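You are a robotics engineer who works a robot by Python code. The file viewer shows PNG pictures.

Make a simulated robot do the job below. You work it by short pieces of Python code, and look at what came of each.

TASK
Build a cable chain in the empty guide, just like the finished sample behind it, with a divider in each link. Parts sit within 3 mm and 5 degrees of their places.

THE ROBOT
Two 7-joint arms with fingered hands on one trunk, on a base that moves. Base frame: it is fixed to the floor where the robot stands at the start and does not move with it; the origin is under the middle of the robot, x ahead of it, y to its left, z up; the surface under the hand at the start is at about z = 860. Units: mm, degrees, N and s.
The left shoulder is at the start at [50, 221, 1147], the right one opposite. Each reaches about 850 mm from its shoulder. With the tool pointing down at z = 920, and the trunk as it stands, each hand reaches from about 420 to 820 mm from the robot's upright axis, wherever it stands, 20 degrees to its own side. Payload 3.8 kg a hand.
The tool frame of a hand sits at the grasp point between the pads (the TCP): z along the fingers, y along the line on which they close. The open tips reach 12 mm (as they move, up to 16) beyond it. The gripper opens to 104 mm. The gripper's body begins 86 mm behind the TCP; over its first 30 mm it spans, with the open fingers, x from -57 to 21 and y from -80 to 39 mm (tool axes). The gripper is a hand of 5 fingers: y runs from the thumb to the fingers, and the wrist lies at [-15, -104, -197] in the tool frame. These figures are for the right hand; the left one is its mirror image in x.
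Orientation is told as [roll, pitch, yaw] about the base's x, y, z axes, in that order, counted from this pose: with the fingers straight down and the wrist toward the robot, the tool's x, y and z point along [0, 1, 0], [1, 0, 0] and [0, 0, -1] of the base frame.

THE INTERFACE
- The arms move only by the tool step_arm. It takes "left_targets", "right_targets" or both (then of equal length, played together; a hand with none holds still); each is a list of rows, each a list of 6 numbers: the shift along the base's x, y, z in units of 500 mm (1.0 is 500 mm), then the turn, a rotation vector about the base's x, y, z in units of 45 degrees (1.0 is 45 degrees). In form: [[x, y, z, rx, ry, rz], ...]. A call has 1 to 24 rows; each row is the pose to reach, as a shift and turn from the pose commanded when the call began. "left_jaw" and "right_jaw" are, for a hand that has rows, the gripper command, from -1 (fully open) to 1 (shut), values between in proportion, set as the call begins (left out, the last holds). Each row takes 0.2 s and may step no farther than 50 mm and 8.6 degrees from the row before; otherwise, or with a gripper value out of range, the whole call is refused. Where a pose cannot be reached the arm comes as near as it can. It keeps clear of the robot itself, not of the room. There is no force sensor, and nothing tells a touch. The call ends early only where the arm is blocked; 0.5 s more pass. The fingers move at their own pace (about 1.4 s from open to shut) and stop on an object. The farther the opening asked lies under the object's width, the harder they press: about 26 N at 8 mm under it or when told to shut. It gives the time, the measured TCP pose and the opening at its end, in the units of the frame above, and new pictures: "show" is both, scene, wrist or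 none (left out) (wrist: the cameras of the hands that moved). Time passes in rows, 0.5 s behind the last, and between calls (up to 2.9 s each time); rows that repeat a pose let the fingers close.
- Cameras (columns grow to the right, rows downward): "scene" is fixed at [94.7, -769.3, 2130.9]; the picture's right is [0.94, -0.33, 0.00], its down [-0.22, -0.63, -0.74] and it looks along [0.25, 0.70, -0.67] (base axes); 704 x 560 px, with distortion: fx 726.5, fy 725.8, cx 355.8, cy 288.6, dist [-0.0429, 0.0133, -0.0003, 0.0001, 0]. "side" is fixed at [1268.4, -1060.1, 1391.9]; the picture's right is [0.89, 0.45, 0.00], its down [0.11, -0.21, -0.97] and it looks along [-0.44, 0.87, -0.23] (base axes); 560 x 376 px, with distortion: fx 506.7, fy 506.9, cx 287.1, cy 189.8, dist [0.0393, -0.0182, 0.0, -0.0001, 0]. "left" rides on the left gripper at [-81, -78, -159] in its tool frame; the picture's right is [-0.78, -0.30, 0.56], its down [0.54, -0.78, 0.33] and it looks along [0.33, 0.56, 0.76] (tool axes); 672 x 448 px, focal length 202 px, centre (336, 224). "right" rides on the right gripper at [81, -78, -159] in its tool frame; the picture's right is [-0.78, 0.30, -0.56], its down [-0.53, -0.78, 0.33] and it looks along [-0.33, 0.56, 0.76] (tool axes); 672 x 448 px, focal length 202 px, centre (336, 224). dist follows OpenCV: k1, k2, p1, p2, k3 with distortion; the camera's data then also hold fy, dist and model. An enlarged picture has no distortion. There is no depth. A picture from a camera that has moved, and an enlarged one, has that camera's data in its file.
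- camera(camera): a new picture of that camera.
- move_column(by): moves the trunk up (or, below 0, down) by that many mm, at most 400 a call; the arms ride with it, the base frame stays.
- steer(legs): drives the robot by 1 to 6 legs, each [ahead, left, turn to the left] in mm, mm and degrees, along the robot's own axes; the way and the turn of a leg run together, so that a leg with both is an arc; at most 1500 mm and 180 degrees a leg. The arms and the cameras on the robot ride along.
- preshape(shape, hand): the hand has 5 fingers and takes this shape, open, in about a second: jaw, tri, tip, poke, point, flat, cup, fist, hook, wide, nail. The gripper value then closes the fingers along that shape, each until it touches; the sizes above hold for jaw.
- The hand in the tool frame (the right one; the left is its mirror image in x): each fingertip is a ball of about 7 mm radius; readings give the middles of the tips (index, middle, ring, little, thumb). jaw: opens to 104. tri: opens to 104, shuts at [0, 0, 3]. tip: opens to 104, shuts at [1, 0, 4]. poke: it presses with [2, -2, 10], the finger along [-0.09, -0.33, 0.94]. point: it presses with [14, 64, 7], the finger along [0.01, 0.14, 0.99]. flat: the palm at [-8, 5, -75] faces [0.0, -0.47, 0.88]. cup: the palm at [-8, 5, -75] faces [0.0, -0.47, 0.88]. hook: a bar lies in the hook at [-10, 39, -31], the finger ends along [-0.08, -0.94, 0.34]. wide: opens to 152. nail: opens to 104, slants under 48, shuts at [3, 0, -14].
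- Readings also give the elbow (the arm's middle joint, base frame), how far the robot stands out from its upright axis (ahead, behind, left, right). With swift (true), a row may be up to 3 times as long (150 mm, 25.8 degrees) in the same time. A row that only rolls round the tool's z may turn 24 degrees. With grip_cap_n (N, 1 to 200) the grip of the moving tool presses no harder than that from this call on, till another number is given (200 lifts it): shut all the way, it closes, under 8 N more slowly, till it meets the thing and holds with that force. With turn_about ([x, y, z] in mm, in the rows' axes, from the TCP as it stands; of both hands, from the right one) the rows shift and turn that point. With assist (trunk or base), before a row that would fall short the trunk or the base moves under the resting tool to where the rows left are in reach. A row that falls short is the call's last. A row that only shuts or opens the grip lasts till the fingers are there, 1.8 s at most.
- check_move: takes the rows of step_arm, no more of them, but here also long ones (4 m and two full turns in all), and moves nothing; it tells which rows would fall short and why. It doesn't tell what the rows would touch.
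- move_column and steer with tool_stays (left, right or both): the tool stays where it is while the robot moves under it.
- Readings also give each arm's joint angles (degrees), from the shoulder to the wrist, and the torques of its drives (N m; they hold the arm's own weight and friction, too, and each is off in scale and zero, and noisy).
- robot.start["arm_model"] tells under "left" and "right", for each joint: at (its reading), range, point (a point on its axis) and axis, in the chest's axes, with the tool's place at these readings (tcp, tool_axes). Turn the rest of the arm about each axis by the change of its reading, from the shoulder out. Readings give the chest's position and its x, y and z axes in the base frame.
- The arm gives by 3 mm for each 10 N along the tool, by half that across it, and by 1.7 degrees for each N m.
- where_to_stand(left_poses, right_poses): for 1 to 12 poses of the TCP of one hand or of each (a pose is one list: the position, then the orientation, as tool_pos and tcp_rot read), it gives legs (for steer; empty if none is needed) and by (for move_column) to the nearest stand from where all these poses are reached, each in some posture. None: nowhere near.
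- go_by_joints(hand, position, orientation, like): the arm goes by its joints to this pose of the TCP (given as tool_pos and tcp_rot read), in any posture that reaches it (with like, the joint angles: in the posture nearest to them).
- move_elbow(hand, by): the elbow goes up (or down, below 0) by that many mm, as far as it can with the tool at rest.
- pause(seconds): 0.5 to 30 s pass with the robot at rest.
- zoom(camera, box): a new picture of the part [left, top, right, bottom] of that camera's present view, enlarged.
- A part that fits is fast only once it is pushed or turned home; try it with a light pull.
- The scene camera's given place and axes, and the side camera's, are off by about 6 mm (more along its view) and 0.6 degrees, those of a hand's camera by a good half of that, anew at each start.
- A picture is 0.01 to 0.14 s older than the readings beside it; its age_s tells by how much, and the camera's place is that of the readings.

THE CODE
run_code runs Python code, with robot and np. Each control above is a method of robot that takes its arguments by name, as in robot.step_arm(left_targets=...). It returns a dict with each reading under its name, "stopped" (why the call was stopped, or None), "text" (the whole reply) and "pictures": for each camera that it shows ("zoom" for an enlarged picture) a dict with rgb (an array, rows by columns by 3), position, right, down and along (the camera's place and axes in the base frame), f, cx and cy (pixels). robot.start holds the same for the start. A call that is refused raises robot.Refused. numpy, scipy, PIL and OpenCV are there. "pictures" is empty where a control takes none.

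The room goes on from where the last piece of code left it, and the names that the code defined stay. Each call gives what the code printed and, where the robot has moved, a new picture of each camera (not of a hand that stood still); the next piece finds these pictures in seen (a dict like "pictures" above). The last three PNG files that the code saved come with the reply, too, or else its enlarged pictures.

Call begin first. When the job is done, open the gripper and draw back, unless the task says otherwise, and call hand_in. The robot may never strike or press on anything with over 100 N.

Request:
begin()

```text
The code runs in /workdir/runs/start0.
clock: 0.0
left_tool_pos: [375.5, 462.9, 1096.2]
left_tcp_rot: [0.1, -0.1, -0.1]
left_gripper_width: 103.9
left_shape: jaw
left_fingertips: [[-5.9, 57.8, 2.8], [11.5, 59.1, 4.6], [28.1, 60.4, 0.1], [42.2, 56.7, -19.0], [-0.1, -59.4, 2.4]]
left_joint angles: [8.0, 62.9, 48.4, 118.5, 74.4, -106.8, 7.5]
left_joint torques: [6.13, 12.83, 4.51, 0.48, -0.07, 0.86, -0.13]
left_elbow: [68.3, 492.9, 1033.6]
right_tool_pos: [508.3, 35.3, 1139.5]
right_tcp_rot: [0.0, 0.1, 0.0]
right_gripper_width: 103.6
right_shape: jaw
right_fingertips: [[6.0, 58.0, 2.7], [-10.6, 59.4, 3.7], [-27.9, 58.8, 0.5], [-42.9, 56.8, -18.8], [0.6, -59.0, 2.2]]
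right_joint angles: [105.4, 14.6, -66.3, 93.5, -118.8, 105.2, -111.1]
right_joint torques: [15.18, -0.67, 7.56, -0.61, -0.81, -0.35, 0.16]
right_elbow: [334.6, -267.9, 1195.9]
trunk travel left (down, up): [-225.0, 231.0]
robot x, y, heading: [1.5, 1.0, -0.1]
stands out: [584.0, 316.0, 555.0, 337.0]
chest position: [10.7, 0.2, 1151.9]
chest axes: [[0.99, 0.0, -0.1411], [0.0, 1.0, -0.0001], [0.1411, 0.0001, 0.99]]
at 0 s; pictures: scene, right, left, side
```

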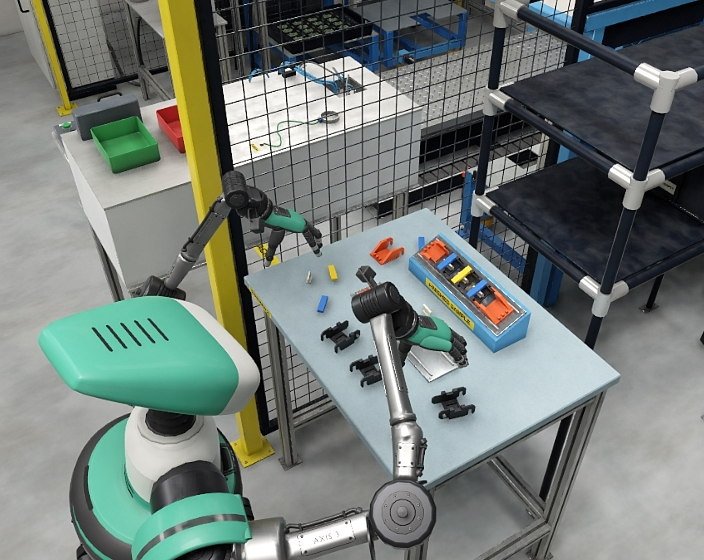

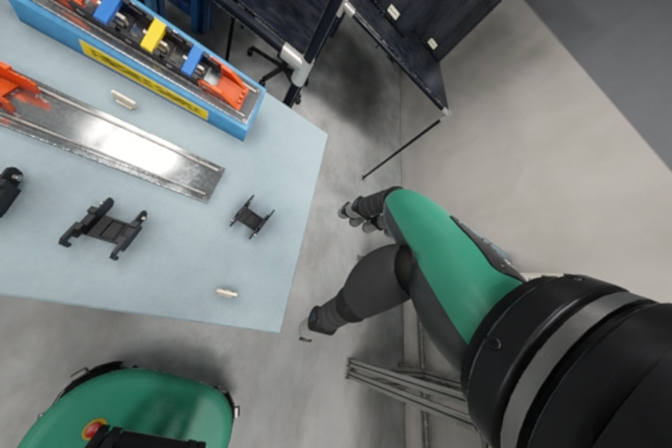

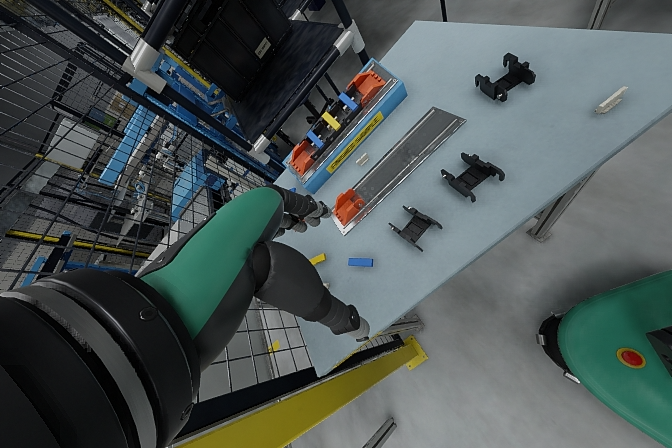

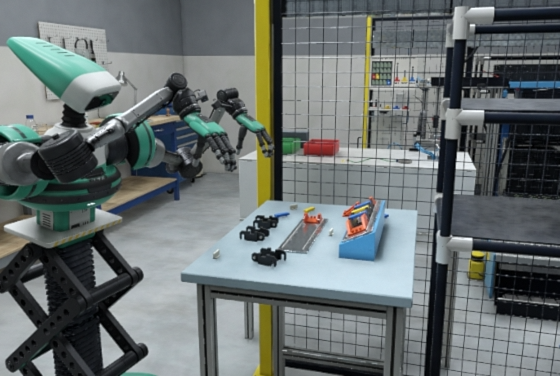

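```python
from PIL import Image
import cv2
def sv(p,name):
    Image.fromarray(np.asarray(p['rgb'],dtype=np.uint8)).save(name)
r=robot.zoom(camera='scene',box=[390,220,550,360]); sv(r['pictures']['zoom'],'a.png')
print(r['text'])
print({k:(v if k!='rgb' else v.shape) for k,v in r['pictures']['zoom'].items()})
r=robot.zoom(camera='scene',box=[290,220,430,340]); sv(r['pictures']['zoom'],'b.png')
r=robot.zoom(camera='side',box=[200,180,400,290]); sv(r['pictures']['zoom'],'c.png')
print(robot.start.keys())
print(robot.start['arm_model'])
```

```text
4.01 times; it has an f, cx and cy of its own
{'position': array([  94.7, -769.3, 2130.9]), 'right': array([ 0.9426, -0.3339,  0.    ]), 'down': array([-0.2246, -0.6341, -0.7399]), 'along': array([ 0.247 ,  0.6975, -0.6727]), 'f': 2910.5, 'cx': -106.9, 'cy': 275.8, 'age_s': 0.048, 'rgb': (563, 704, 3)}
dict_keys(['stopped', 'text', 'clock', 'left_tool_pos', 'left_tcp_rot', 'left_gripper_width', 'left_shape', 'left_fingertips', 'left_joint angles', 'left_joint torques', 'left_elbow', 'right_tool_pos', 'right_tcp_rot', 'right_gripper_width', 'right_shape', 'right_fingertips', 'right_joint angles', 'right_joint torques', 'right_elbow', 'trunk travel left (down, up)', 'robot x, y, heading', 'stands out', 'chest position', 'chest axes', 'pictures', 'arm_model'])
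{'left': {'at': [8.02, 62.86, 48.4, 118.5, 74.45, -106.77, 7.5], 'range': [[-66.0, 170.0], [-23.0, 147.0], [-147.0, 147.0], [2.0, 144.0], [-164.0, 164.0], [-115.0, 115.0], [-172.0, 172.0]], 'point': [[39.7, 151.9, 0.2], [39.7, 220.9, 0.3], [45.3, 298.9, -39.3], [75.0, 490.9, -109.3], [133.5, 505.8, -18.5], [237.3, 477.9, 176.9], [276.3, 477.8, 138.1]], 'axis': [[0.0, -1.0, -0.0001], [0.9902, 0.0, 0.1398], [-0.0637, -0.89, 0.4515], [0.8231, -0.3027, -0.4805], [-0.4655, 0.125, -0.8762], [-0.0927, -0.9914, -0.0922], [-0.7084, 0.0006, 0.7058]], 'slides': [False, False, False, False, False, False, False], 'tcp': [368.5, 462.8, -3.7], 'tool_axes': [[0.0006, 1.0, -0.0002], [0.99, -0.0006, 0.141], [0.141, -0.0003, -0.99]]}, 'right': {'at': [105.38, 14.59, -66.35, 93.5, -118.75, 105.25, -111.08], 'range': [[-66.0, 170.0], [-23.0, 147.0], [-147.0, 147.0], [2.0, 144.0], [-164.0, 164.0], [-115.0, 115.0], [-172.0, 172.0]], 'point': [[39.7, -152.2, 0.2], [39.7, -221.3, 0.2], [121.5, -243.3, 22.7], [315.6, -268.6, 88.5], [349.5, -179.9, 142.2], [362.6, 20.8, 238.4], [401.6, 20.8, 199.6]], 'axis': [[0.0, -1.0, -0.0001], [0.2655, 0.0001, -0.9641], [0.933, -0.2518, 0.2569], [-0.3406, -0.3883, 0.8563], [0.0588, 0.9001, 0.4316], [-0.6588, 0.3598, -0.6607], [0.7081, 0.0002, -0.7061]], 'slides': [False, False, False, False, False, False, False], 'tcp': [493.8, 35.9, 57.8], 'tool_axes': [[-0.0001, 1.0, 0.0002], [0.9901, 0.0, 0.1406], [0.1406, 0.0002, -0.9901]]}}
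at 0 s; pictures: a.png, b.png, c.png
```

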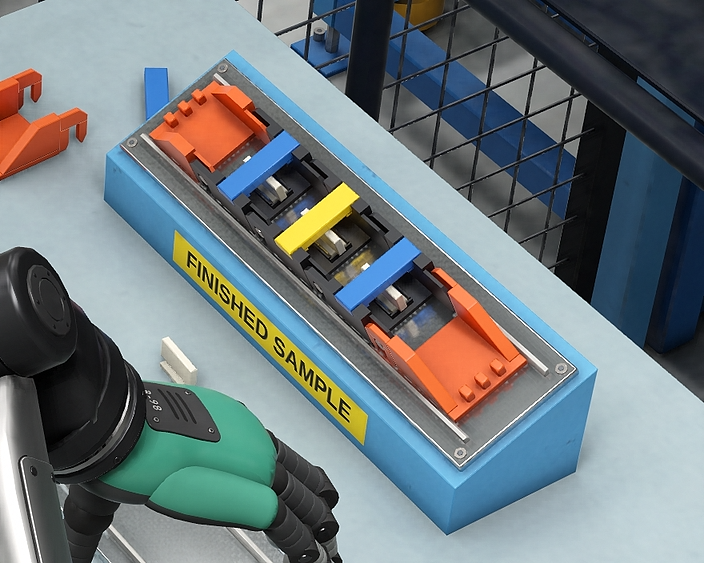

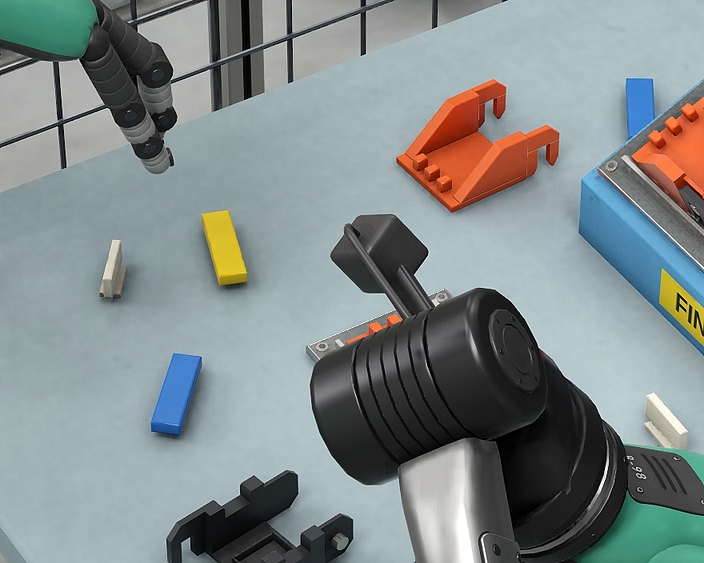

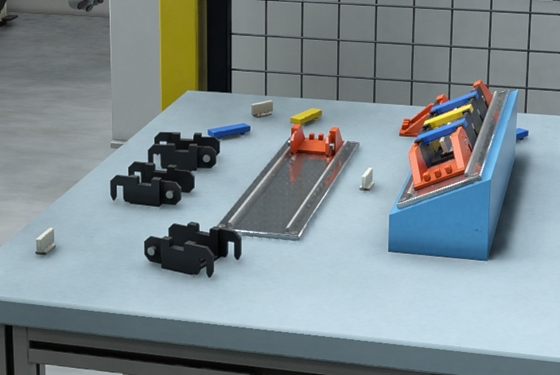

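```python
from scipy.spatial.transform import Rotation as Rot
R0=np.array([[0,1,0],[1,0,0],[0,0,-1]],float).T  # columns tool x,y,z
def rpy2R(rpy):
    return Rot.from_euler('xyz',rpy,degrees=True).as_matrix()@R0
def R2rpy(R):
    return Rot.from_matrix(R@R0.T).as_euler('xyz',degrees=True)
state={'last':robot.start}
rows=[[(-40*i/10)/500,(-400*i/10)/500,0,0,0,0] for i in range(1,11)]
print(robot.check_move(right_targets=rows)['text'])
r=robot.step_arm(right_targets=rows); print(r['text'])
```

```text
every row is in reach
right fingertips at the last pose, as now bent (base frame): [[526.0, -358.0, 1137.0], [527.0, -375.0, 1136.0], [527.0, -392.0, 1140.0], [525.0, -407.0, 1159.0], [409.0, -364.0, 1138.0]]
clock: 2.6
left_tool_pos: [375.7, 463.1, 1096.1]
left_tcp_rot: [0.0, -0.1, -0.1]
left_gripper_width: 103.9
left_shape: jaw
left_fingertips: [[-5.9, 57.8, 2.8], [11.5, 59.1, 4.6], [28.1, 60.4, 0.1], [42.2, 56.7, -19.0], [-0.1, -59.4, 2.4]]
left_joint angles: [8.1, 62.9, 48.4, 118.5, 74.5, -106.8, 7.5]
left_joint torques: [5.65, 13.47, 4.61, 0.48, -0.11, 0.82, -0.13]
left_elbow: [68.3, 492.9, 1033.6]
right_tool_pos: [469.4, -364.4, 1142.5]
right_tcp_rot: [0.0, 0.2, 0.0]
right_gripper_width: 103.8
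right_shape: jaw
right_fingertips: [[6.0, 58.0, 2.7], [-10.6, 59.4, 3.7], [-27.9, 58.8, 0.5], [-42.9, 56.8, -18.8], [0.6, -59.0, 2.2]]
right_joint angles: [98.3, 81.7, -56.4, 110.9, -95.6, 89.0, -152.2]
right_joint torques: [9.04, -2.19, 7.72, -1.75, -0.52, -0.53, 0.18]
right_elbow: [118.5, -506.4, 1159.9]
right joints allow a turn about the tool's z of: [50.0, -10.0]
trunk travel left (down, up): [-225.0, 231.0]
robot x, y, heading: [1.5, 1.0, -0.1]
stands out: [546.0, 316.0, 556.0, 573.0]
chest position: [10.9, 0.5, 1151.7]
chest axes: [[0.9899, -0.0001, -0.1414], [0.0, 1.0, -0.0005], [0.1414, 0.0005, 0.9899]]
at 3 s; pictures: scene, right, side
```

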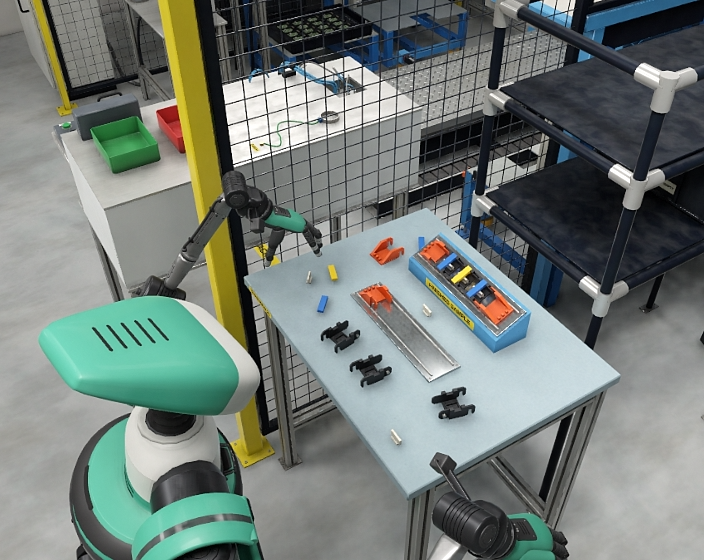

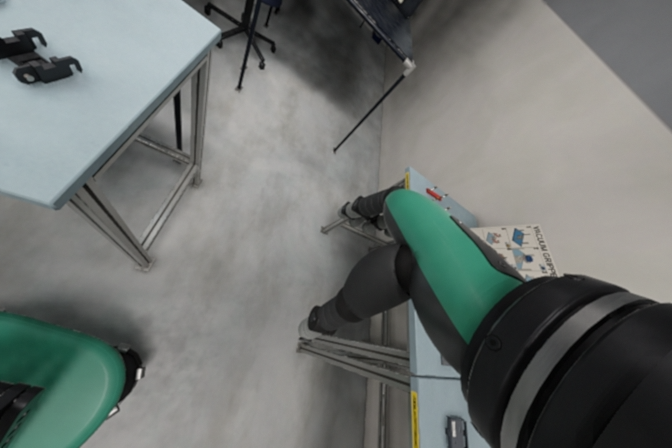

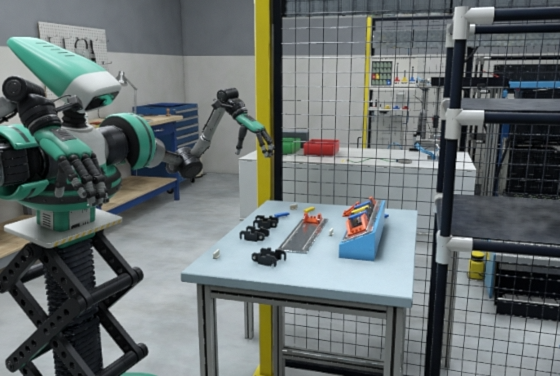

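```python
Z={}
def zm(cam,box,name):
    r=robot.zoom(camera=cam,box=box); p=r['pictures']['zoom']; Z[name]=p; sv(p,name+'.png'); return p
zm('scene',[340,270,457,363],'s_guide')
zm('scene',[305,305,422,398],'s_links')
zm('scene',[375,360,492,453],'s_link3')
```

```text
at 3 s; pictures: s_guide.png, s_links.png, s_link3.png
```

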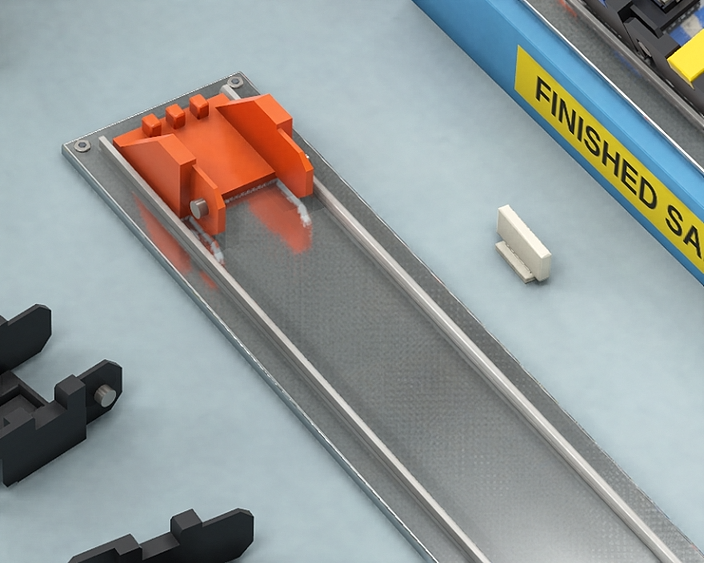

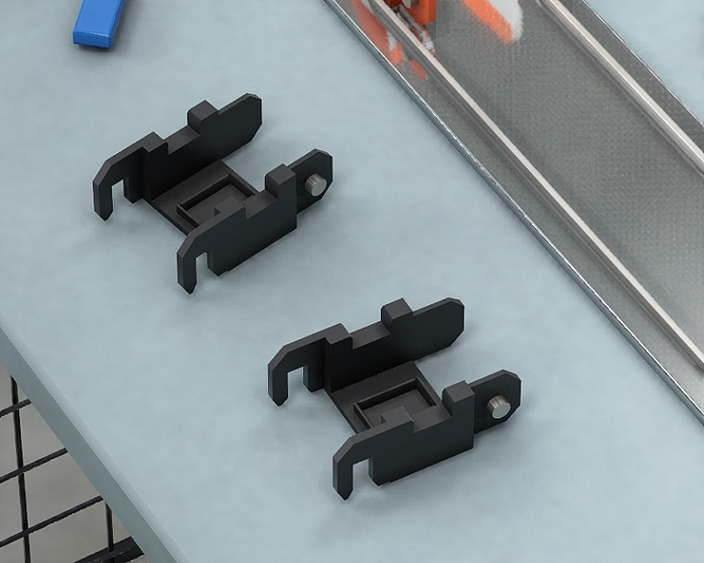

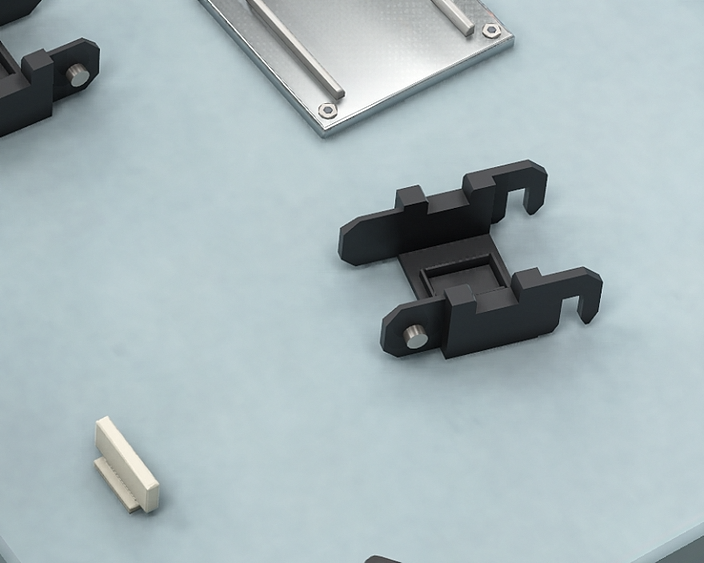

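```python
zm('scene',[405,230,522,323],'s_sample1')
zm('side',[320,192,413,255],'d_sample')
zm('side',[225,205,318,268],'d_links')
```

```text
at 3 s; pictures: s_sample1.png, d_sample.png, d_links.png
```

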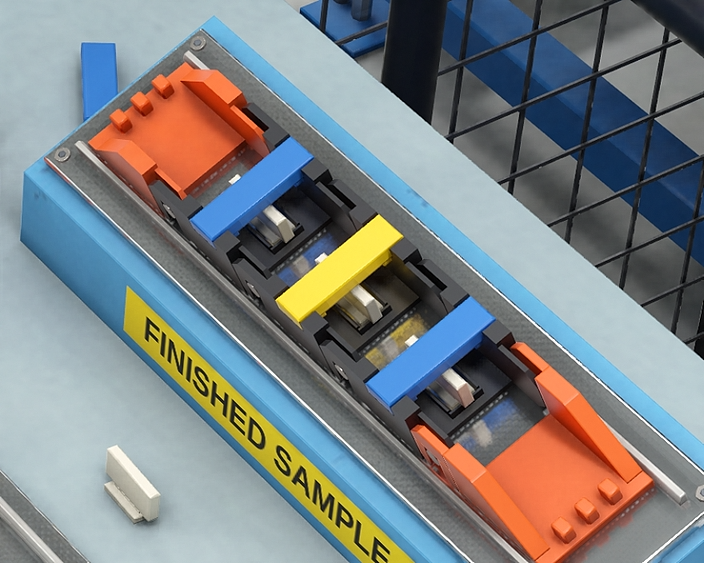

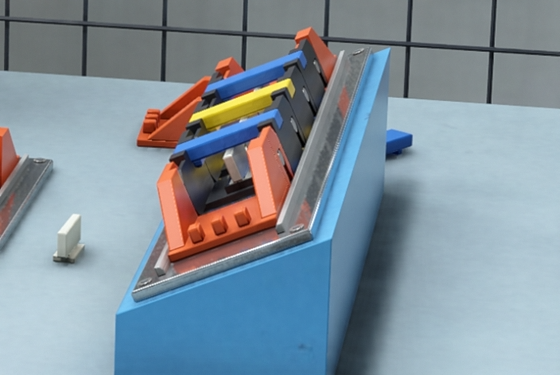

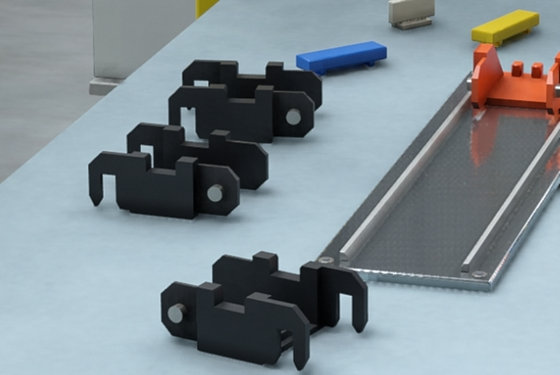

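```python
def ray(p,u,v):
    d=np.array(p['along'])+np.array(p['right'])*(u-p['cx'])/p['f']+np.array(p['down'])*(v-p['cy'])/p.get('fy',p['f'])
    return np.array(p['position'],float),d/np.linalg.norm(d)
def onz(p,u,v,z):
    o,d=ray(p,u,v); return o+d*(z-o[2])/d[2]
def proj(p,X):
    X=np.atleast_2d(np.array(X,float))-np.array(p['position'])
    zz=X@np.array(p['along'])
    return np.stack([p['cx']+p['f']*(X@np.array(p['right']))/zz,p['cy']+p.get('fy',p['f'])*(X@np.array(p['down']))/zz],1)
def tri(*obs):
    A=np.zeros((3,3));b=np.zeros(3);rs=[]
    for p,u,v in obs:
        o,d=ray(p,u,v);M=np.eye(3)-np.outer(d,d);A+=M;b+=M@o;rs.append((o,M))
    X=np.linalg.solve(A,b)
    return X,[round(float(np.linalg.norm(M@(X-o))),2) for o,M in rs]
np.set_printoptions(precision=1,suppress=True,linewidth=150)
g=Z['s_guide']
for n,(u,v) in dict(c1=(63,148),c2=(242,72),pin=(198,209),div=(525,270)).items(): print(n,onz(g,u,v,863))
g=Z['s_link3']
for n,(u,v) in dict(c3=(324,132),c4=(514,40),l3=(465,280),div=(125,490)).items(): print(n,onz(g,u,v,863))
g=Z['s_links']
for n,(u,v) in dict(l1=(218,205),l2=(395,410),blue=(92,40)).items(): print(n,onz(g,u,v,863))
zm('scene',[355,215,472,308],'s_end')
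zm('scene',[270,240,387,333],'s_small')
zm('side',[270,190,363,253],'d_guide')
```

```text
c1 [539.9 529.2 863. ]
c2 [629.6 549.3 863. ]
pin [581.1 474.4 863. ]
div [696.3 394.6 863. ]
c3 [611.9 192.3 863. ]
c4 [700.1 210.3 863. ]
l3 [632.2 109.9 863. ]
div [479.7  65.1 863. ]
l1 [466.9 387.1 863. ]
l2 [496.1 261.8 863. ]
blue [447.8 494.8 863. ]
at 3 s; pictures: s_end.png, s_small.png, d_guide.png
```

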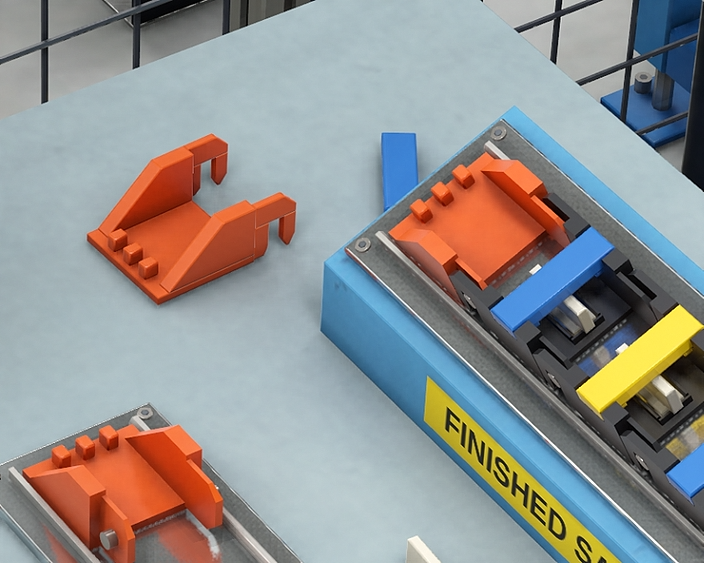

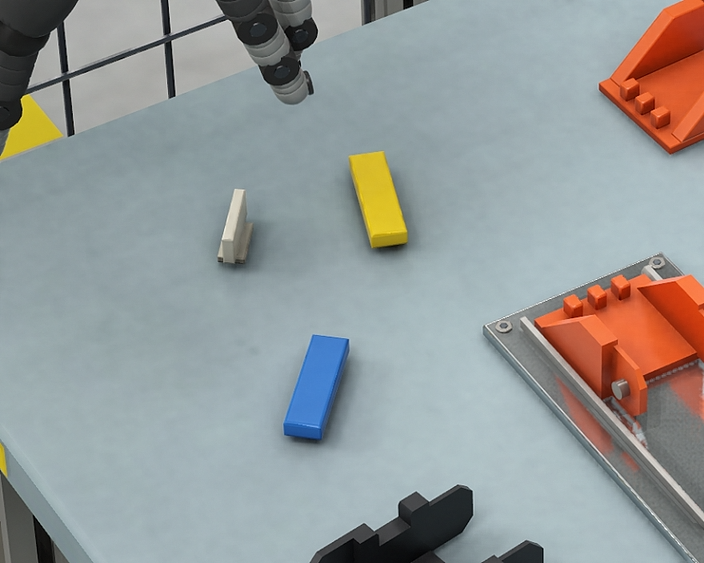

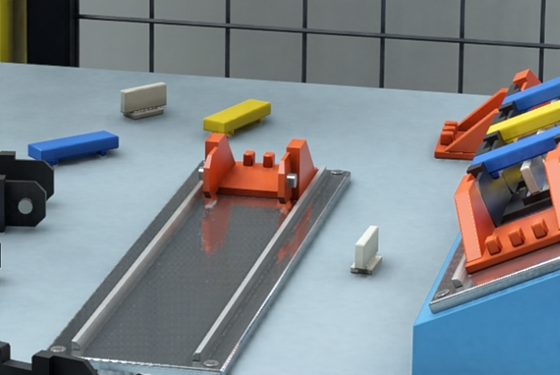

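```python
sc=seen['scene']; print({k:v for k,v in sc.items() if k!='rgb'})
def und(p,u,v):
    K=np.array([[p['f'],0,p['cx']],[0,p.get('fy',p['f']),p['cy']],[0,0,1]])
    q=cv2.undistortPoints(np.array([[[u,v]]],float),K,np.array(p['dist'],float),P=K)
    return q[0,0]
for n,(u,v) in dict(t1=(245,279),t2=(411,497),t3=(620,376),t4=(432,208)).items(): print(n,onz(sc,*und(sc,u,v),860))
for n,(u,v) in dict(post=(255,455),leg1=(288,463),shelfleg=(545,500)).items(): print(n,onz(sc,*und(sc,u,v),0))
g=Z['s_end']
for n,(u,v,z) in dict(e1=(87,238,863),e2=(159,301,863),hook1=(218,184,863),hook2=(288,244,863),blue2a=(382,133,869),blue2b=(415,133,869),sb=(321,330,860)).items(): print(n,onz(g,u,v,z))
g=Z['s_small']
for n,(u,v,z) in dict(y1=(366,154,869),y2=(389,236,869),b1=(331,338,869),b2=(302,425,869),d=(235,250,860)).items(): print(n,onz(g,u,v,z))
print(onz(sc,*und(sc,494,352),860),onz(sc,*und(sc,526,335),860))
```

```text
{'position': array([  94.7, -769.3, 2130.9]), 'right': array([ 0.9, -0.3,  0. ]), 'down': array([-0.2, -0.6, -0.7]), 'along': array([ 0.2,  0.7, -0.7]), 'f': 726.5, 'cx': 355.8, 'cy': 288.6, 'fy': 725.8, 'dist': array([-0.,  0., -0.,  0.,  0.]), 'model': 'radial', 'age_s': 0.025}
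t1 [298.  681.7 860. ]
t2 [459.3 -67.5 860. ]
t3 [1036.    61.7  860. ]
t4 [893.1 808.2 860. ]
post [256.8 742.8   0. ]
leg1 [356.7 672.8   0. ]
shelfleg [1120.3  246.4    0. ]
e1 [642.3 664.9 863. ]
e2 [657.3 612.5 863. ]
hook1 [713.  681.4 863. ]
hook2 [727.  630.3 863. ]
blue2a [796.1 684.2 869. ]
blue2b [810.6 679.  869. ]
sb [719.6 573.1 860. ]
y1 [525.9 649.  869. ]
y2 [518.3 593.3 869. ]
b1 [474.6 539.4 869. ]
b2 [447.1 492.7 869. ]
d [455.  616.7 860. ]
[796.1 227.4 860. ] [895.9 251.5 860. ]
at 3 s; pictures: none, as the robot has not moved
```

```python
AM=robot.start['arm_model']
def fk(hand,q,full=False):
    m=AM[hand]; R=np.eye(3); t=np.zeros(3); pts=[];axs=[]
    for i in range(7):
        a=np.array(m['axis'][i]);a=a/np.linalg.norm(a); p=np.array(m['point'][i])
        pts.append(R@p+t); axs.append(R@a)
        Ri=Rot.from_rotvec(a*np.radians(q[i]-m['at'][i])).as_matrix()
        t=R@(p-Ri@p)+t; R=R@Ri
    P=R@np.array(m['tcp'])+t; Q=R@np.array(m['tool_axes']).T
    return (P,Q,np.array(pts),np.array(axs)) if full else (P,Q)
def chest(r): return np.array(r['chest position']),np.array(r['chest axes']).T
rr=robot.pause(seconds=0.5)
cp,cR=chest(rr)
for h in ['left','right']:
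    P,Q,pts,ax=fk(h,rr[h+'_joint angles'],True); print(h,cR@P+cp,R2rpy(cR@Q),rr[h+'_tool_pos']); print(pts@cR.T+cp)
TH=np.radians(12.2); U=np.array([np.cos(TH),np.sin(TH),0]); V=np.array([-np.sin(TH),np.cos(TH),0]); W=np.array([0,0,1.])
def B(u,v,z): return U*u+V*v+W*z
def UV(X): X=np.array(X); return np.stack([X@U,X@V,X@W],-1)
L=robot.start['pictures']['left']
for z in (200,300): print(onz(L,540,335,z),onz(L,630,358,z))
def pose(u,v,z,yaw): return list(B(u,v,z))+[0,0,yaw+12.2]
print(robot.where_to_stand(left_poses=[pose(684,320,890,0),pose(684,130,890,0),pose(800,487,890,-90),pose(641,-26,890,-100),pose(910,473,880,-40)],right_poses=[pose(684,320,890,0),pose(538,280,890,90),pose(540,151,890,90),pose(684,130,890,0),pose(483,-38,880,0)])['text'])
```

```text
left [ 374.9  462.8 1096.5] [-0.  -0.  -0.1] [375.5, 462.7, 1096.4]
[[  50.   152.  1146.3]
 [  50.   221.  1146.4]
 [  50.1  299.  1106.4]
 [  69.7  491.1 1033.1]
 [ 140.3  505.9 1114.8]
 [ 270.4  477.9 1293.8]
 [ 303.6  477.8 1249.9]]
right [ 468.8 -365.1 1141.8] [-0.   0.1 -0. ] [470.3, -364.6, 1143.5]
[[  50.  -152.1 1146.3]
 [  50.  -221.2 1146.3]
 [  62.9 -307.9 1146.3]
 [ 117.  -506.5 1162.9]
 [ 205.  -483.7 1223.4]
 [ 364.7 -380.  1339.2]
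 [ 397.8 -380.1 1295.3]]
[176.4 270.5 200. ] [ 65.5 120.  200. ]
[187.8 280.9 300. ] [ 87.5 144.7 300. ]
legs: [[150.0, 300.0, 0.0], [0.0, 0.0, -15.0]]
by: 0.0
at 3 s; pictures: scene, side
```

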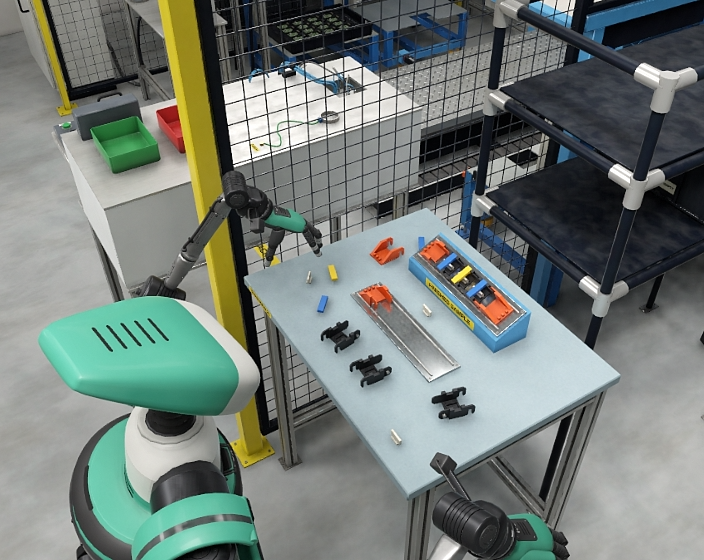

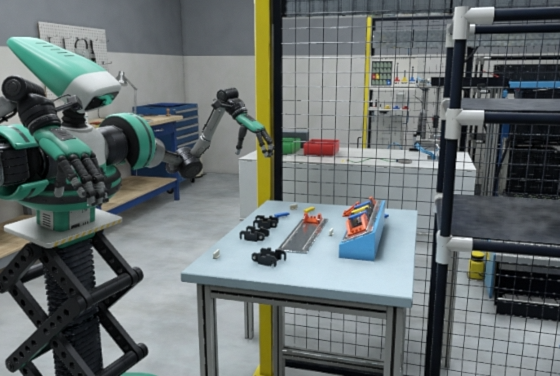

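```python
from scipy.optimize import least_squares
def ik(hand,P,Q,cp,cR,q0,w=0.02):
    lo,hi=np.array(AM[hand]['range']).T
    Pc=cR.T@(np.array(P)-cp); Qc=cR.T@Q
    q=np.clip(np.array(q0,float),lo+3,hi-3)
    for it in range(60):
        p,R,pts,ax=fk(hand,q,True)
        e=np.r_[Pc-p,200*Rot.from_matrix(Qc@R.T).as_rotvec()]
        if np.linalg.norm(e)<0.2: break
        J=np.concatenate([np.cross(ax,p-pts).T,200*ax.T])*np.pi/180
        for k in range(3):
            dq=J.T@np.linalg.solve(J@J.T+0.05*np.eye(6),e)
            bad=((q<=lo+3.01)&(dq<0))|((q>=hi-3.01)&(dq>0))
            if not bad.any(): break
            J[:,bad]=0
        s=min(1,25/max(1e-9,abs(dq).max()))
        q=np.clip(q+s*dq,lo+3,hi-3)
    return q,np.linalg.norm(e)
def stand_chest(u,v,hd,dz=0):
    Rz=Rot.from_euler('z',hd+12.2,degrees=True).as_matrix()
    return B(u,v,0)+Rz@np.array([9.3,0,1151.8+dz]),Rz@Rot.from_euler('y',8.1,degrees=True).as_matrix()
rng=np.random.default_rng(0)
def sols(hand,ps,cp,cR,n=8):
    lo,hi=np.array(AM[hand]['range']).T; out=[]
    for k in range(n):
        q0=np.array(AM['left']['at']) if k==0 else np.array(AM['right']['at']) if k==1 else lo+(hi-lo)*rng.uniform(.15,.85,7)
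        q,e=ik(hand,ps[:3],rpy2R(ps[3:]),cp,cR,q0)
        if e<0.5: out.append((float(np.minimum(q-lo,hi-q).min()),q))
    out.sort(key=lambda a:-a[0]); return out
import time
T=dict(g1=('l',684,320,0),g4=('l',684,130,0),end=('l',800,487,-90),l3=('l',641,-26,-100),b2=('l',910,473,-40),g1r=('r',684,320,0),l1=('r',538,280,90),l2=('r',540,151,90),g4r=('r',684,130,0),dC=('r',483,-38,0),l3r=('r',641,-26,80),g3r=('r',684,180,180))
for st in [(80,200,0),(120,230,0),(120,150,0)]:
    c,R=stand_chest(*st); print(st); t0=time.time()
    for n,(h,u,v,y) in T.items():
        h='left' if h=='l' else 'right'
        s=sols(h,pose(u,v,885,y),c,R)
        if s: print(' ',n,len(s),round(s[0][0]),s[0][1].round(),UV(R@fk(h,s[0][1],True)[2][3]+c).round())
        else: print(' ',n,'none')
    print(time.time()-t0)
```

```text
(80, 200, 0)
  g1 5 33 [ 58.  30. -48.  95.  30. -82.  44.] [344. 546. 992.]
  g4 5 26 [  85.    8.  -83.   74. -138.   76. -111.] [ 415.  430. 1084.]
  end none
  l3 none
  b2 none
  g1r 7 21 [  86.   -2.  -85.   63. -137.   75. -111.] [ 414.   21. 1090.]
  l1 3 37 [ 61.  16. -55.  93.  72. -78. -30.] [368. -79. 986.]
  l2 5 42 [  98.   45. -100.  102.  113.  -50.  -44.] [ 355. -208. 1141.]
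  g4r 7 43 [ 84.  32. -83.  92.  45. -72.  64.] [ 385. -151. 1087.]
  dC none
  l3r 6 28 [ 58.  40. -35.  76.  87. -87. -60.] [ 322. -198. 1014.]
  g3r none
4.1075074672698975
(120, 230, 0)
  g1 6 28 [ 56.  29. -50. 103.  27. -87.  50.] [378. 575. 982.]
  g4 5 25 [  85.    6.  -85.   79. -139.   81. -104.] [ 455.  450. 1083.]
  end none
  l3 none
  b2 none
  g1r 5 30 [ 96.   7. -98.  81.  52. -74.  82.] [ 462.    1. 1131.]
  l1 4 35 [ 55.  23. -53. 105.  71. -80. -27.] [384. -84. 970.]
  l2 3 30 [ 44.  39. -37. 113.  80. -85. -39.] [ 327. -162.  968.]
  g4r 4 40 [ 88.  41. -88. 104.  47. -71.  69.] [ 403. -162. 1105.]
  dC none
  l3r 3 27 [ 49.  48. -29.  86.  89. -88. -60.] [ 324. -198. 1008.]
  g3r none
4.578421354293823
(120, 150, 0)
  g1 7 32 [ 110.   50. -115.  107.   56.  -56.   72.] [ 376.  576. 1177.]
  g4 6 33 [  94.   21.  -95.   92. -131.   74. -100.] [ 451.  446. 1122.]
  end none
  l3 2 14 [ 75.  -9. -58.  49.  79. -76. -54.] [ 437.  301. 1051.]
  b2 none
  g1r 6 14 [  87.   -9.  -87.   63. -138.   78. -105.] [ 447.    3. 1093.]
  l1 2 34 [ 61.  11. -60.  96.  67. -76. -22.] [ 410. -104.  983.]
  l2 3 35 [ 56.  33. -53. 109.  78. -77. -30.] [ 373. -211.  988.]
  g4r 5 25 [ 60.  19. -56.  97.  23. -90.  55.] [ 403. -146.  986.]
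  dC none
  l3r 5 43 [ 75.  54. -70.  91. -75.  66. 129.] [ 350. -292. 1081.]
  g3r none
3.2605464458465576
at 3 s; pictures: none, as the robot has not moved
```

```python
zm('scene',[50,330,450,560],'s_base')
zm('right',[0,0,336,448],'r_base')
zm('left',[400,150,672,448],'l_base')
```

```text
at 3 s; pictures: s_base.png, r_base.png, l_base.png
```

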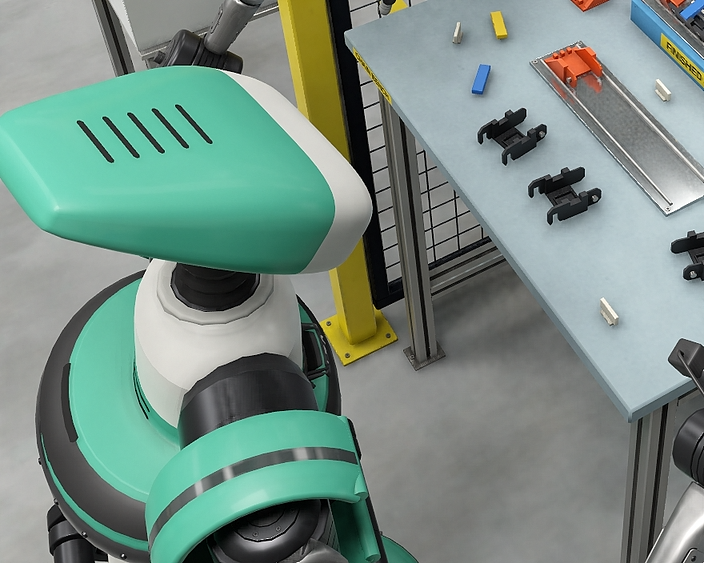

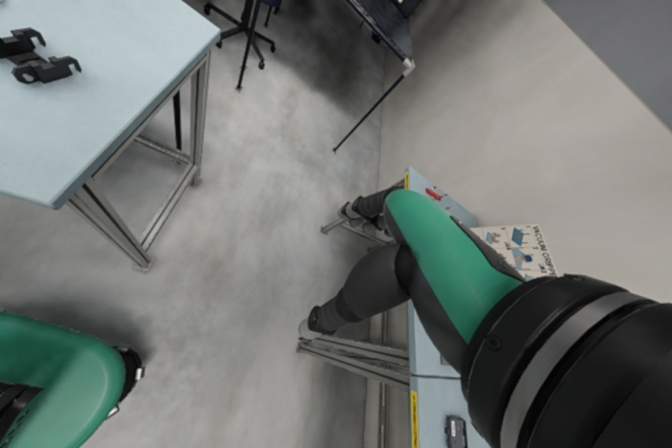

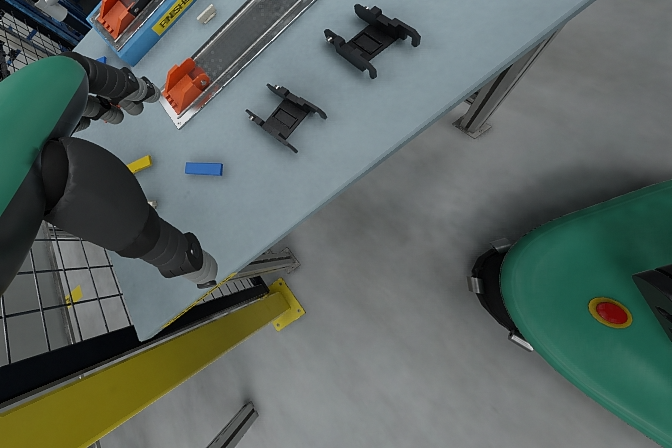

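```python
S={'r':rr}
def upd(r):
    S['r']=r
    if r.get('stopped'): print('STOPPED:',r['stopped'])
    return r
def cur(h):
    r=S['r']; return np.array(r[h+'_tool_pos'],float),rpy2R(r[h+'_tcp_rot'])
def Ry(yaw,pitch=0,roll=0):
    # orientation in table frame
    return Rot.from_euler('z',12.2,degrees=True).as_matrix()@rpy2R([roll,pitch,yaw])
def tyaw(R): return R2rpy(Rot.from_euler('z',-12.2,degrees=True).as_matrix()@R)
def mkrows(dP,rv,step=40,astep=7.5,hold=0):
    n=int(max(1,np.ceil(np.linalg.norm(dP)/step),np.ceil(np.degrees(np.linalg.norm(rv))/astep)))
    rows=[list(np.array(dP)*i/n/500)+list(np.degrees(rv)*i/n/45) for i in range(1,n+1)]
    return rows+[rows[-1]]*hold
def st(h=None):
    r=S['r']
    for k in ([h] if h else ['left','right']):
        P,R=cur(k); print(k,'uvz',UV(P),'rpy',tyaw(R),'w',r[k+'_gripper_width'],'q',np.round(r[k+'_joint angles']),'elb',UV(r[k+'_elbow']).round())
def rel(h,dP=(0,0,0),rv=(0,0,0),jaw=None,step=40,astep=7.5,hold=0,show=None,check=True,**kw):
    dP=np.array(dP,float); rv=np.array(rv,float)
    n=int(max(1,np.ceil(np.linalg.norm(dP)/step),np.ceil(np.degrees(np.linalg.norm(rv))/astep)))
    k=int(np.ceil(n/(24-hold)))
    for j in range(k):
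        rows=mkrows(dP/k,rv/k,step,astep,hold if j==k-1 else 0)
        if check and np.linalg.norm(dP)+100*np.linalg.norm(rv)>25:
            t=robot.check_move(**{h+'_targets':rows})['text']
            if not t.startswith('every row'): print('CHECK:',t); raise RuntimeError('unreachable')
        a={h+'_targets':rows}
        if jaw is not None: a[h+'_jaw']=jaw
        if show: a['show']=show
        r=upd(robot.step_arm(**a,**kw))
        if r.get('stopped'): raise RuntimeError('stopped')
    return r
def goto(h,P,R=None,**kw):
    p,Q=cur(h)
    rv=np.zeros(3) if R is None else Rot.from_matrix(R@Q.T).as_rotvec()
    return rel(h,np.array(P)-p,rv,**kw)
goto('left',[430,200,1100],rpy2R([0,0,0])); st(); print(S['r']['stands out'])
```

```text
left uvz [ 462.   102.7 1101. ] rpy [  0.1  -0.1 -12.3] w 103.9 q [ -4. 121.  38. 131.  96. -65.  61.] elb [ 207.  428. 1306.]
right uvz [ 382.6 -455.4 1143.3] rpy [  0.    0.1 -12.2] w 103.8 q [  98.   82.  -56.  111.  -96.   89. -152.] elb [   7. -519. 1163.]
[546.0, 316.0, 538.0, 574.0]
at 6 s; pictures: scene, left, side
```

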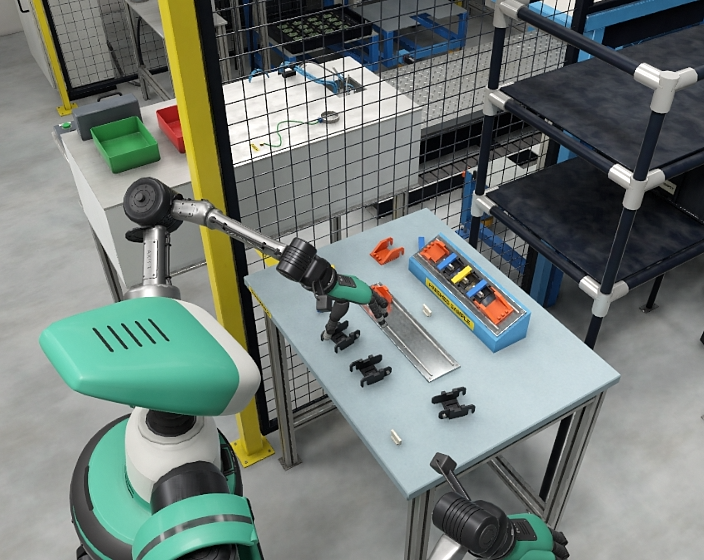

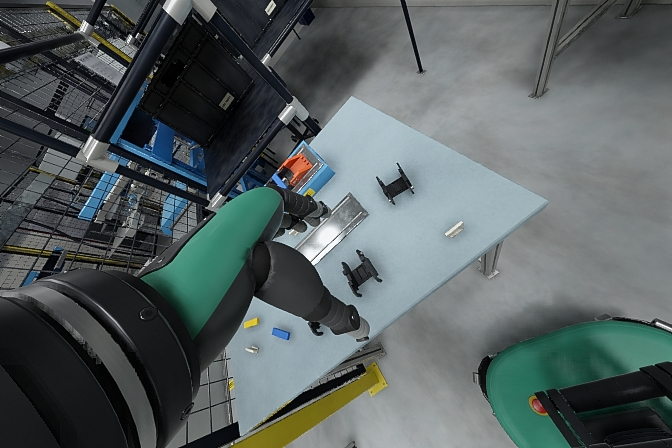

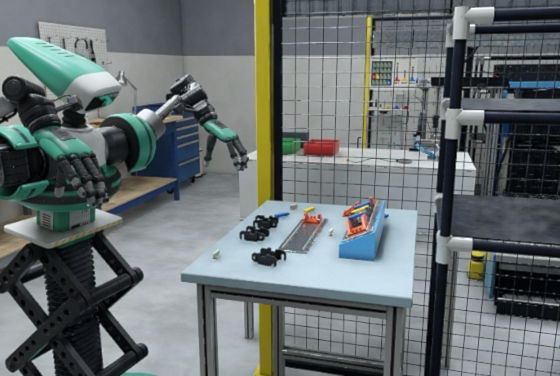

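```python
r=upd(robot.steer(legs=[[105,124,0],[0,0,12.2]])); print(r['text']); st()
```

```text
clock: 8.2
left_tool_pos: [483.1, 411.3, 1100.4]
left_tcp_rot: [0.0, 0.0, 12.3]
left_gripper_width: 103.9
left_shape: jaw
left_fingertips: [[-5.9, 57.8, 2.8], [11.5, 59.1, 4.6], [28.1, 60.4, 0.1], [42.2, 56.7, -19.0], [-0.1, -59.4, 2.4]]
left_joint angles: [-3.9, 121.3, 37.5, 130.7, 95.7, -65.3, 61.2]
left_joint torques: [8.13, 6.22, 5.18, -4.9, -0.55, 0.39, -0.17]
left_elbow: [114.2, 599.8, 1305.2]
right_tool_pos: [642.6, -130.9, 1140.8]
right_tcp_rot: [-0.1, 0.2, 12.4]
right_gripper_width: 103.8
right_shape: jaw
right_fingertips: [[6.0, 58.0, 2.7], [-10.6, 59.4, 3.7], [-27.9, 58.8, 0.5], [-42.9, 56.8, -18.8], [0.6, -59.0, 2.2]]
right_joint angles: [98.5, 81.5, -56.3, 110.8, -95.7, 89.4, -152.3]
right_joint torques: [8.24, -0.96, 7.77, -1.12, -0.38, -0.64, 0.2]
right_elbow: [331.8, -346.7, 1162.4]
trunk travel left (down, up): [-224.0, 233.0]
robot x, y, heading: [105.8, 125.3, 12.2]
stands out: [546.0, 382.0, 538.0, 574.0]
chest position: [117.9, 127.2, 1151.9]
chest axes: [[0.9668, 0.212, -0.1428], [-0.2142, 0.9768, 0.0], [0.1395, 0.0306, 0.9898]]
left uvz [ 559.1  299.9 1100.4] rpy [0.  0.  0.1] w 103.9 q [ -4. 121.  38. 131.  96. -65.  61.] elb [ 238.  562. 1305.]
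right uvz [ 600.4 -263.7 1140.8] rpy [-0.1  0.2  0.2] w 103.8 q [  98.   82.  -56.  111.  -96.   89. -152.] elb [ 251. -409. 1162.]
at 8 s; pictures: scene, right, left, side
```

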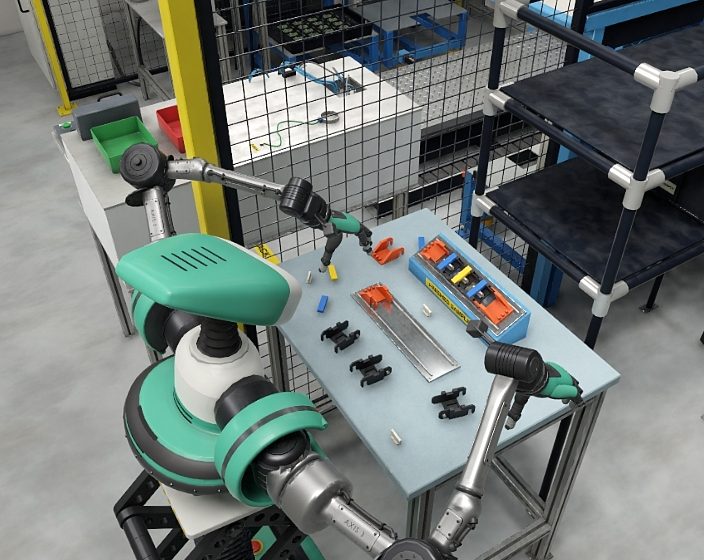

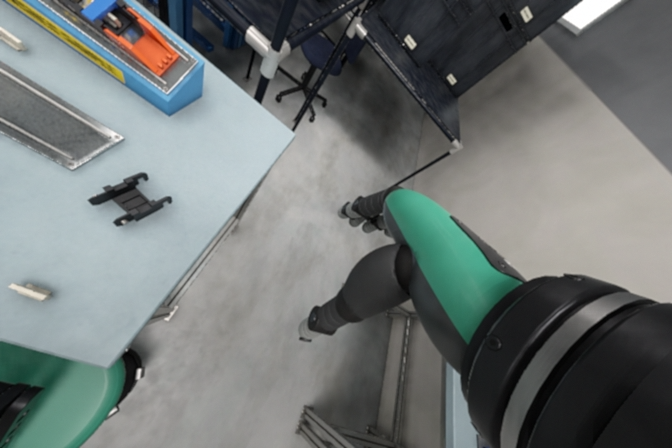

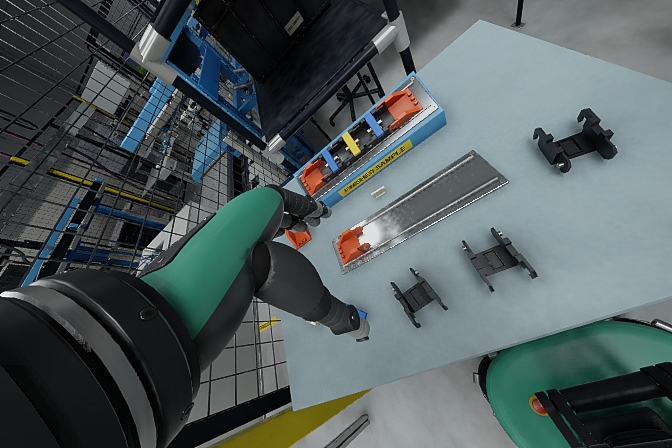

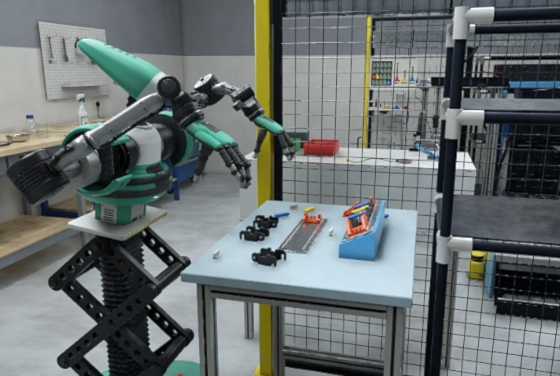

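```python
g=Z['s_base']
for uv in [(348,364),(397,338),(347,342),(376,333),(381,303)]: print(UV(onz(g,*uv,0)))
g=Z['l_base']
for uv in [(280,279),(305,312),(277,331),(283,291),(291,309)]: print(UV(onz(g,*uv,0)))
goto('left',B(640,290,1030),Ry(0)); st('left')
goto('left',B(715,300,975),Ry(0)); st('left')
```

```text
[361.6 643.3   0. ]
[471.6 647.1   0. ]
[382.1 691.2   0. ]
[441.  680.1   0. ]
[482.6 741.1   0. ]
[464.5 667.5   0. ]
[348.8 661.4   0. ]
[349.7 782.2   0. ]
[430.8 683.6   0. ]
[376.7 696.2   0. ]
left uvz [ 639.3  288.8 1029.9] rpy [0.  0.1 0.1] w 103.9 q [-22. 133.  36. 120.  86. -51.  66.] elb [ 304.  523. 1317.]
left uvz [715.1 299.6 975. ] rpy [0.  0.1 0.1] w 103.9 q [-41. 137.  43. 103.  81. -46.  62.] elb [ 365.  506. 1277.]
at 11 s; pictures: scene, left, side
```

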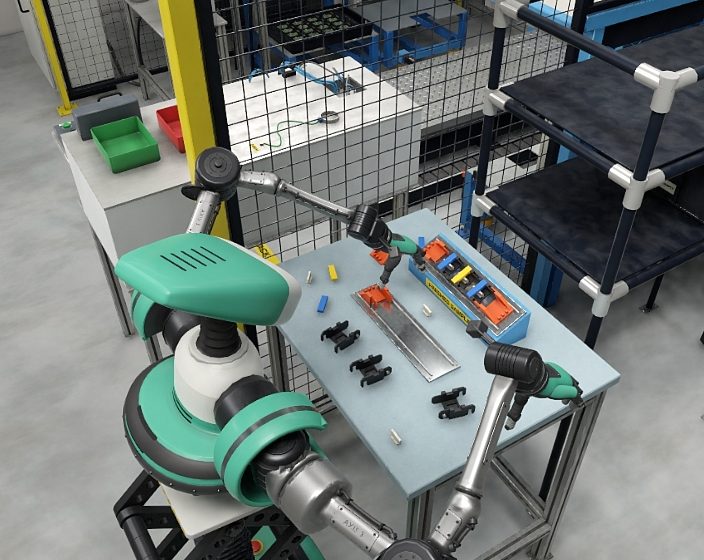

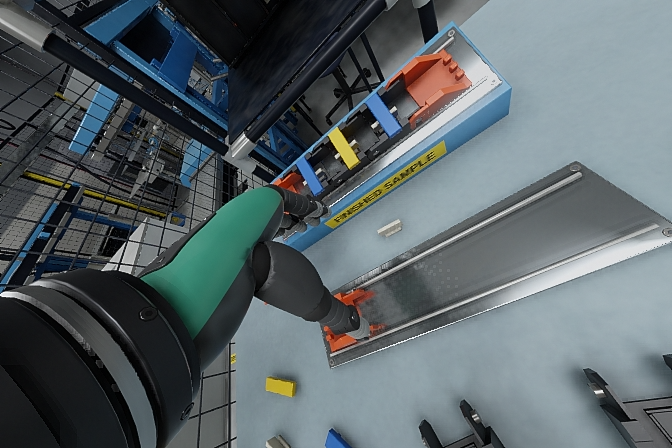

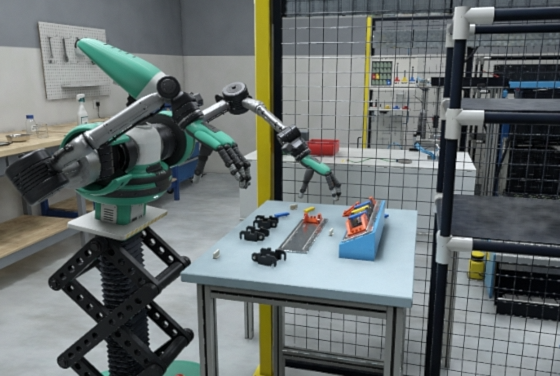

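```python
zm('left',[280,90,412,200],'ls1')
zm('left',[355,40,487,150],'ls2')
zm('left',[305,115,395,175],'ls3')
```

```text
at 11 s; pictures: ls1.png, ls2.png, ls3.png
```

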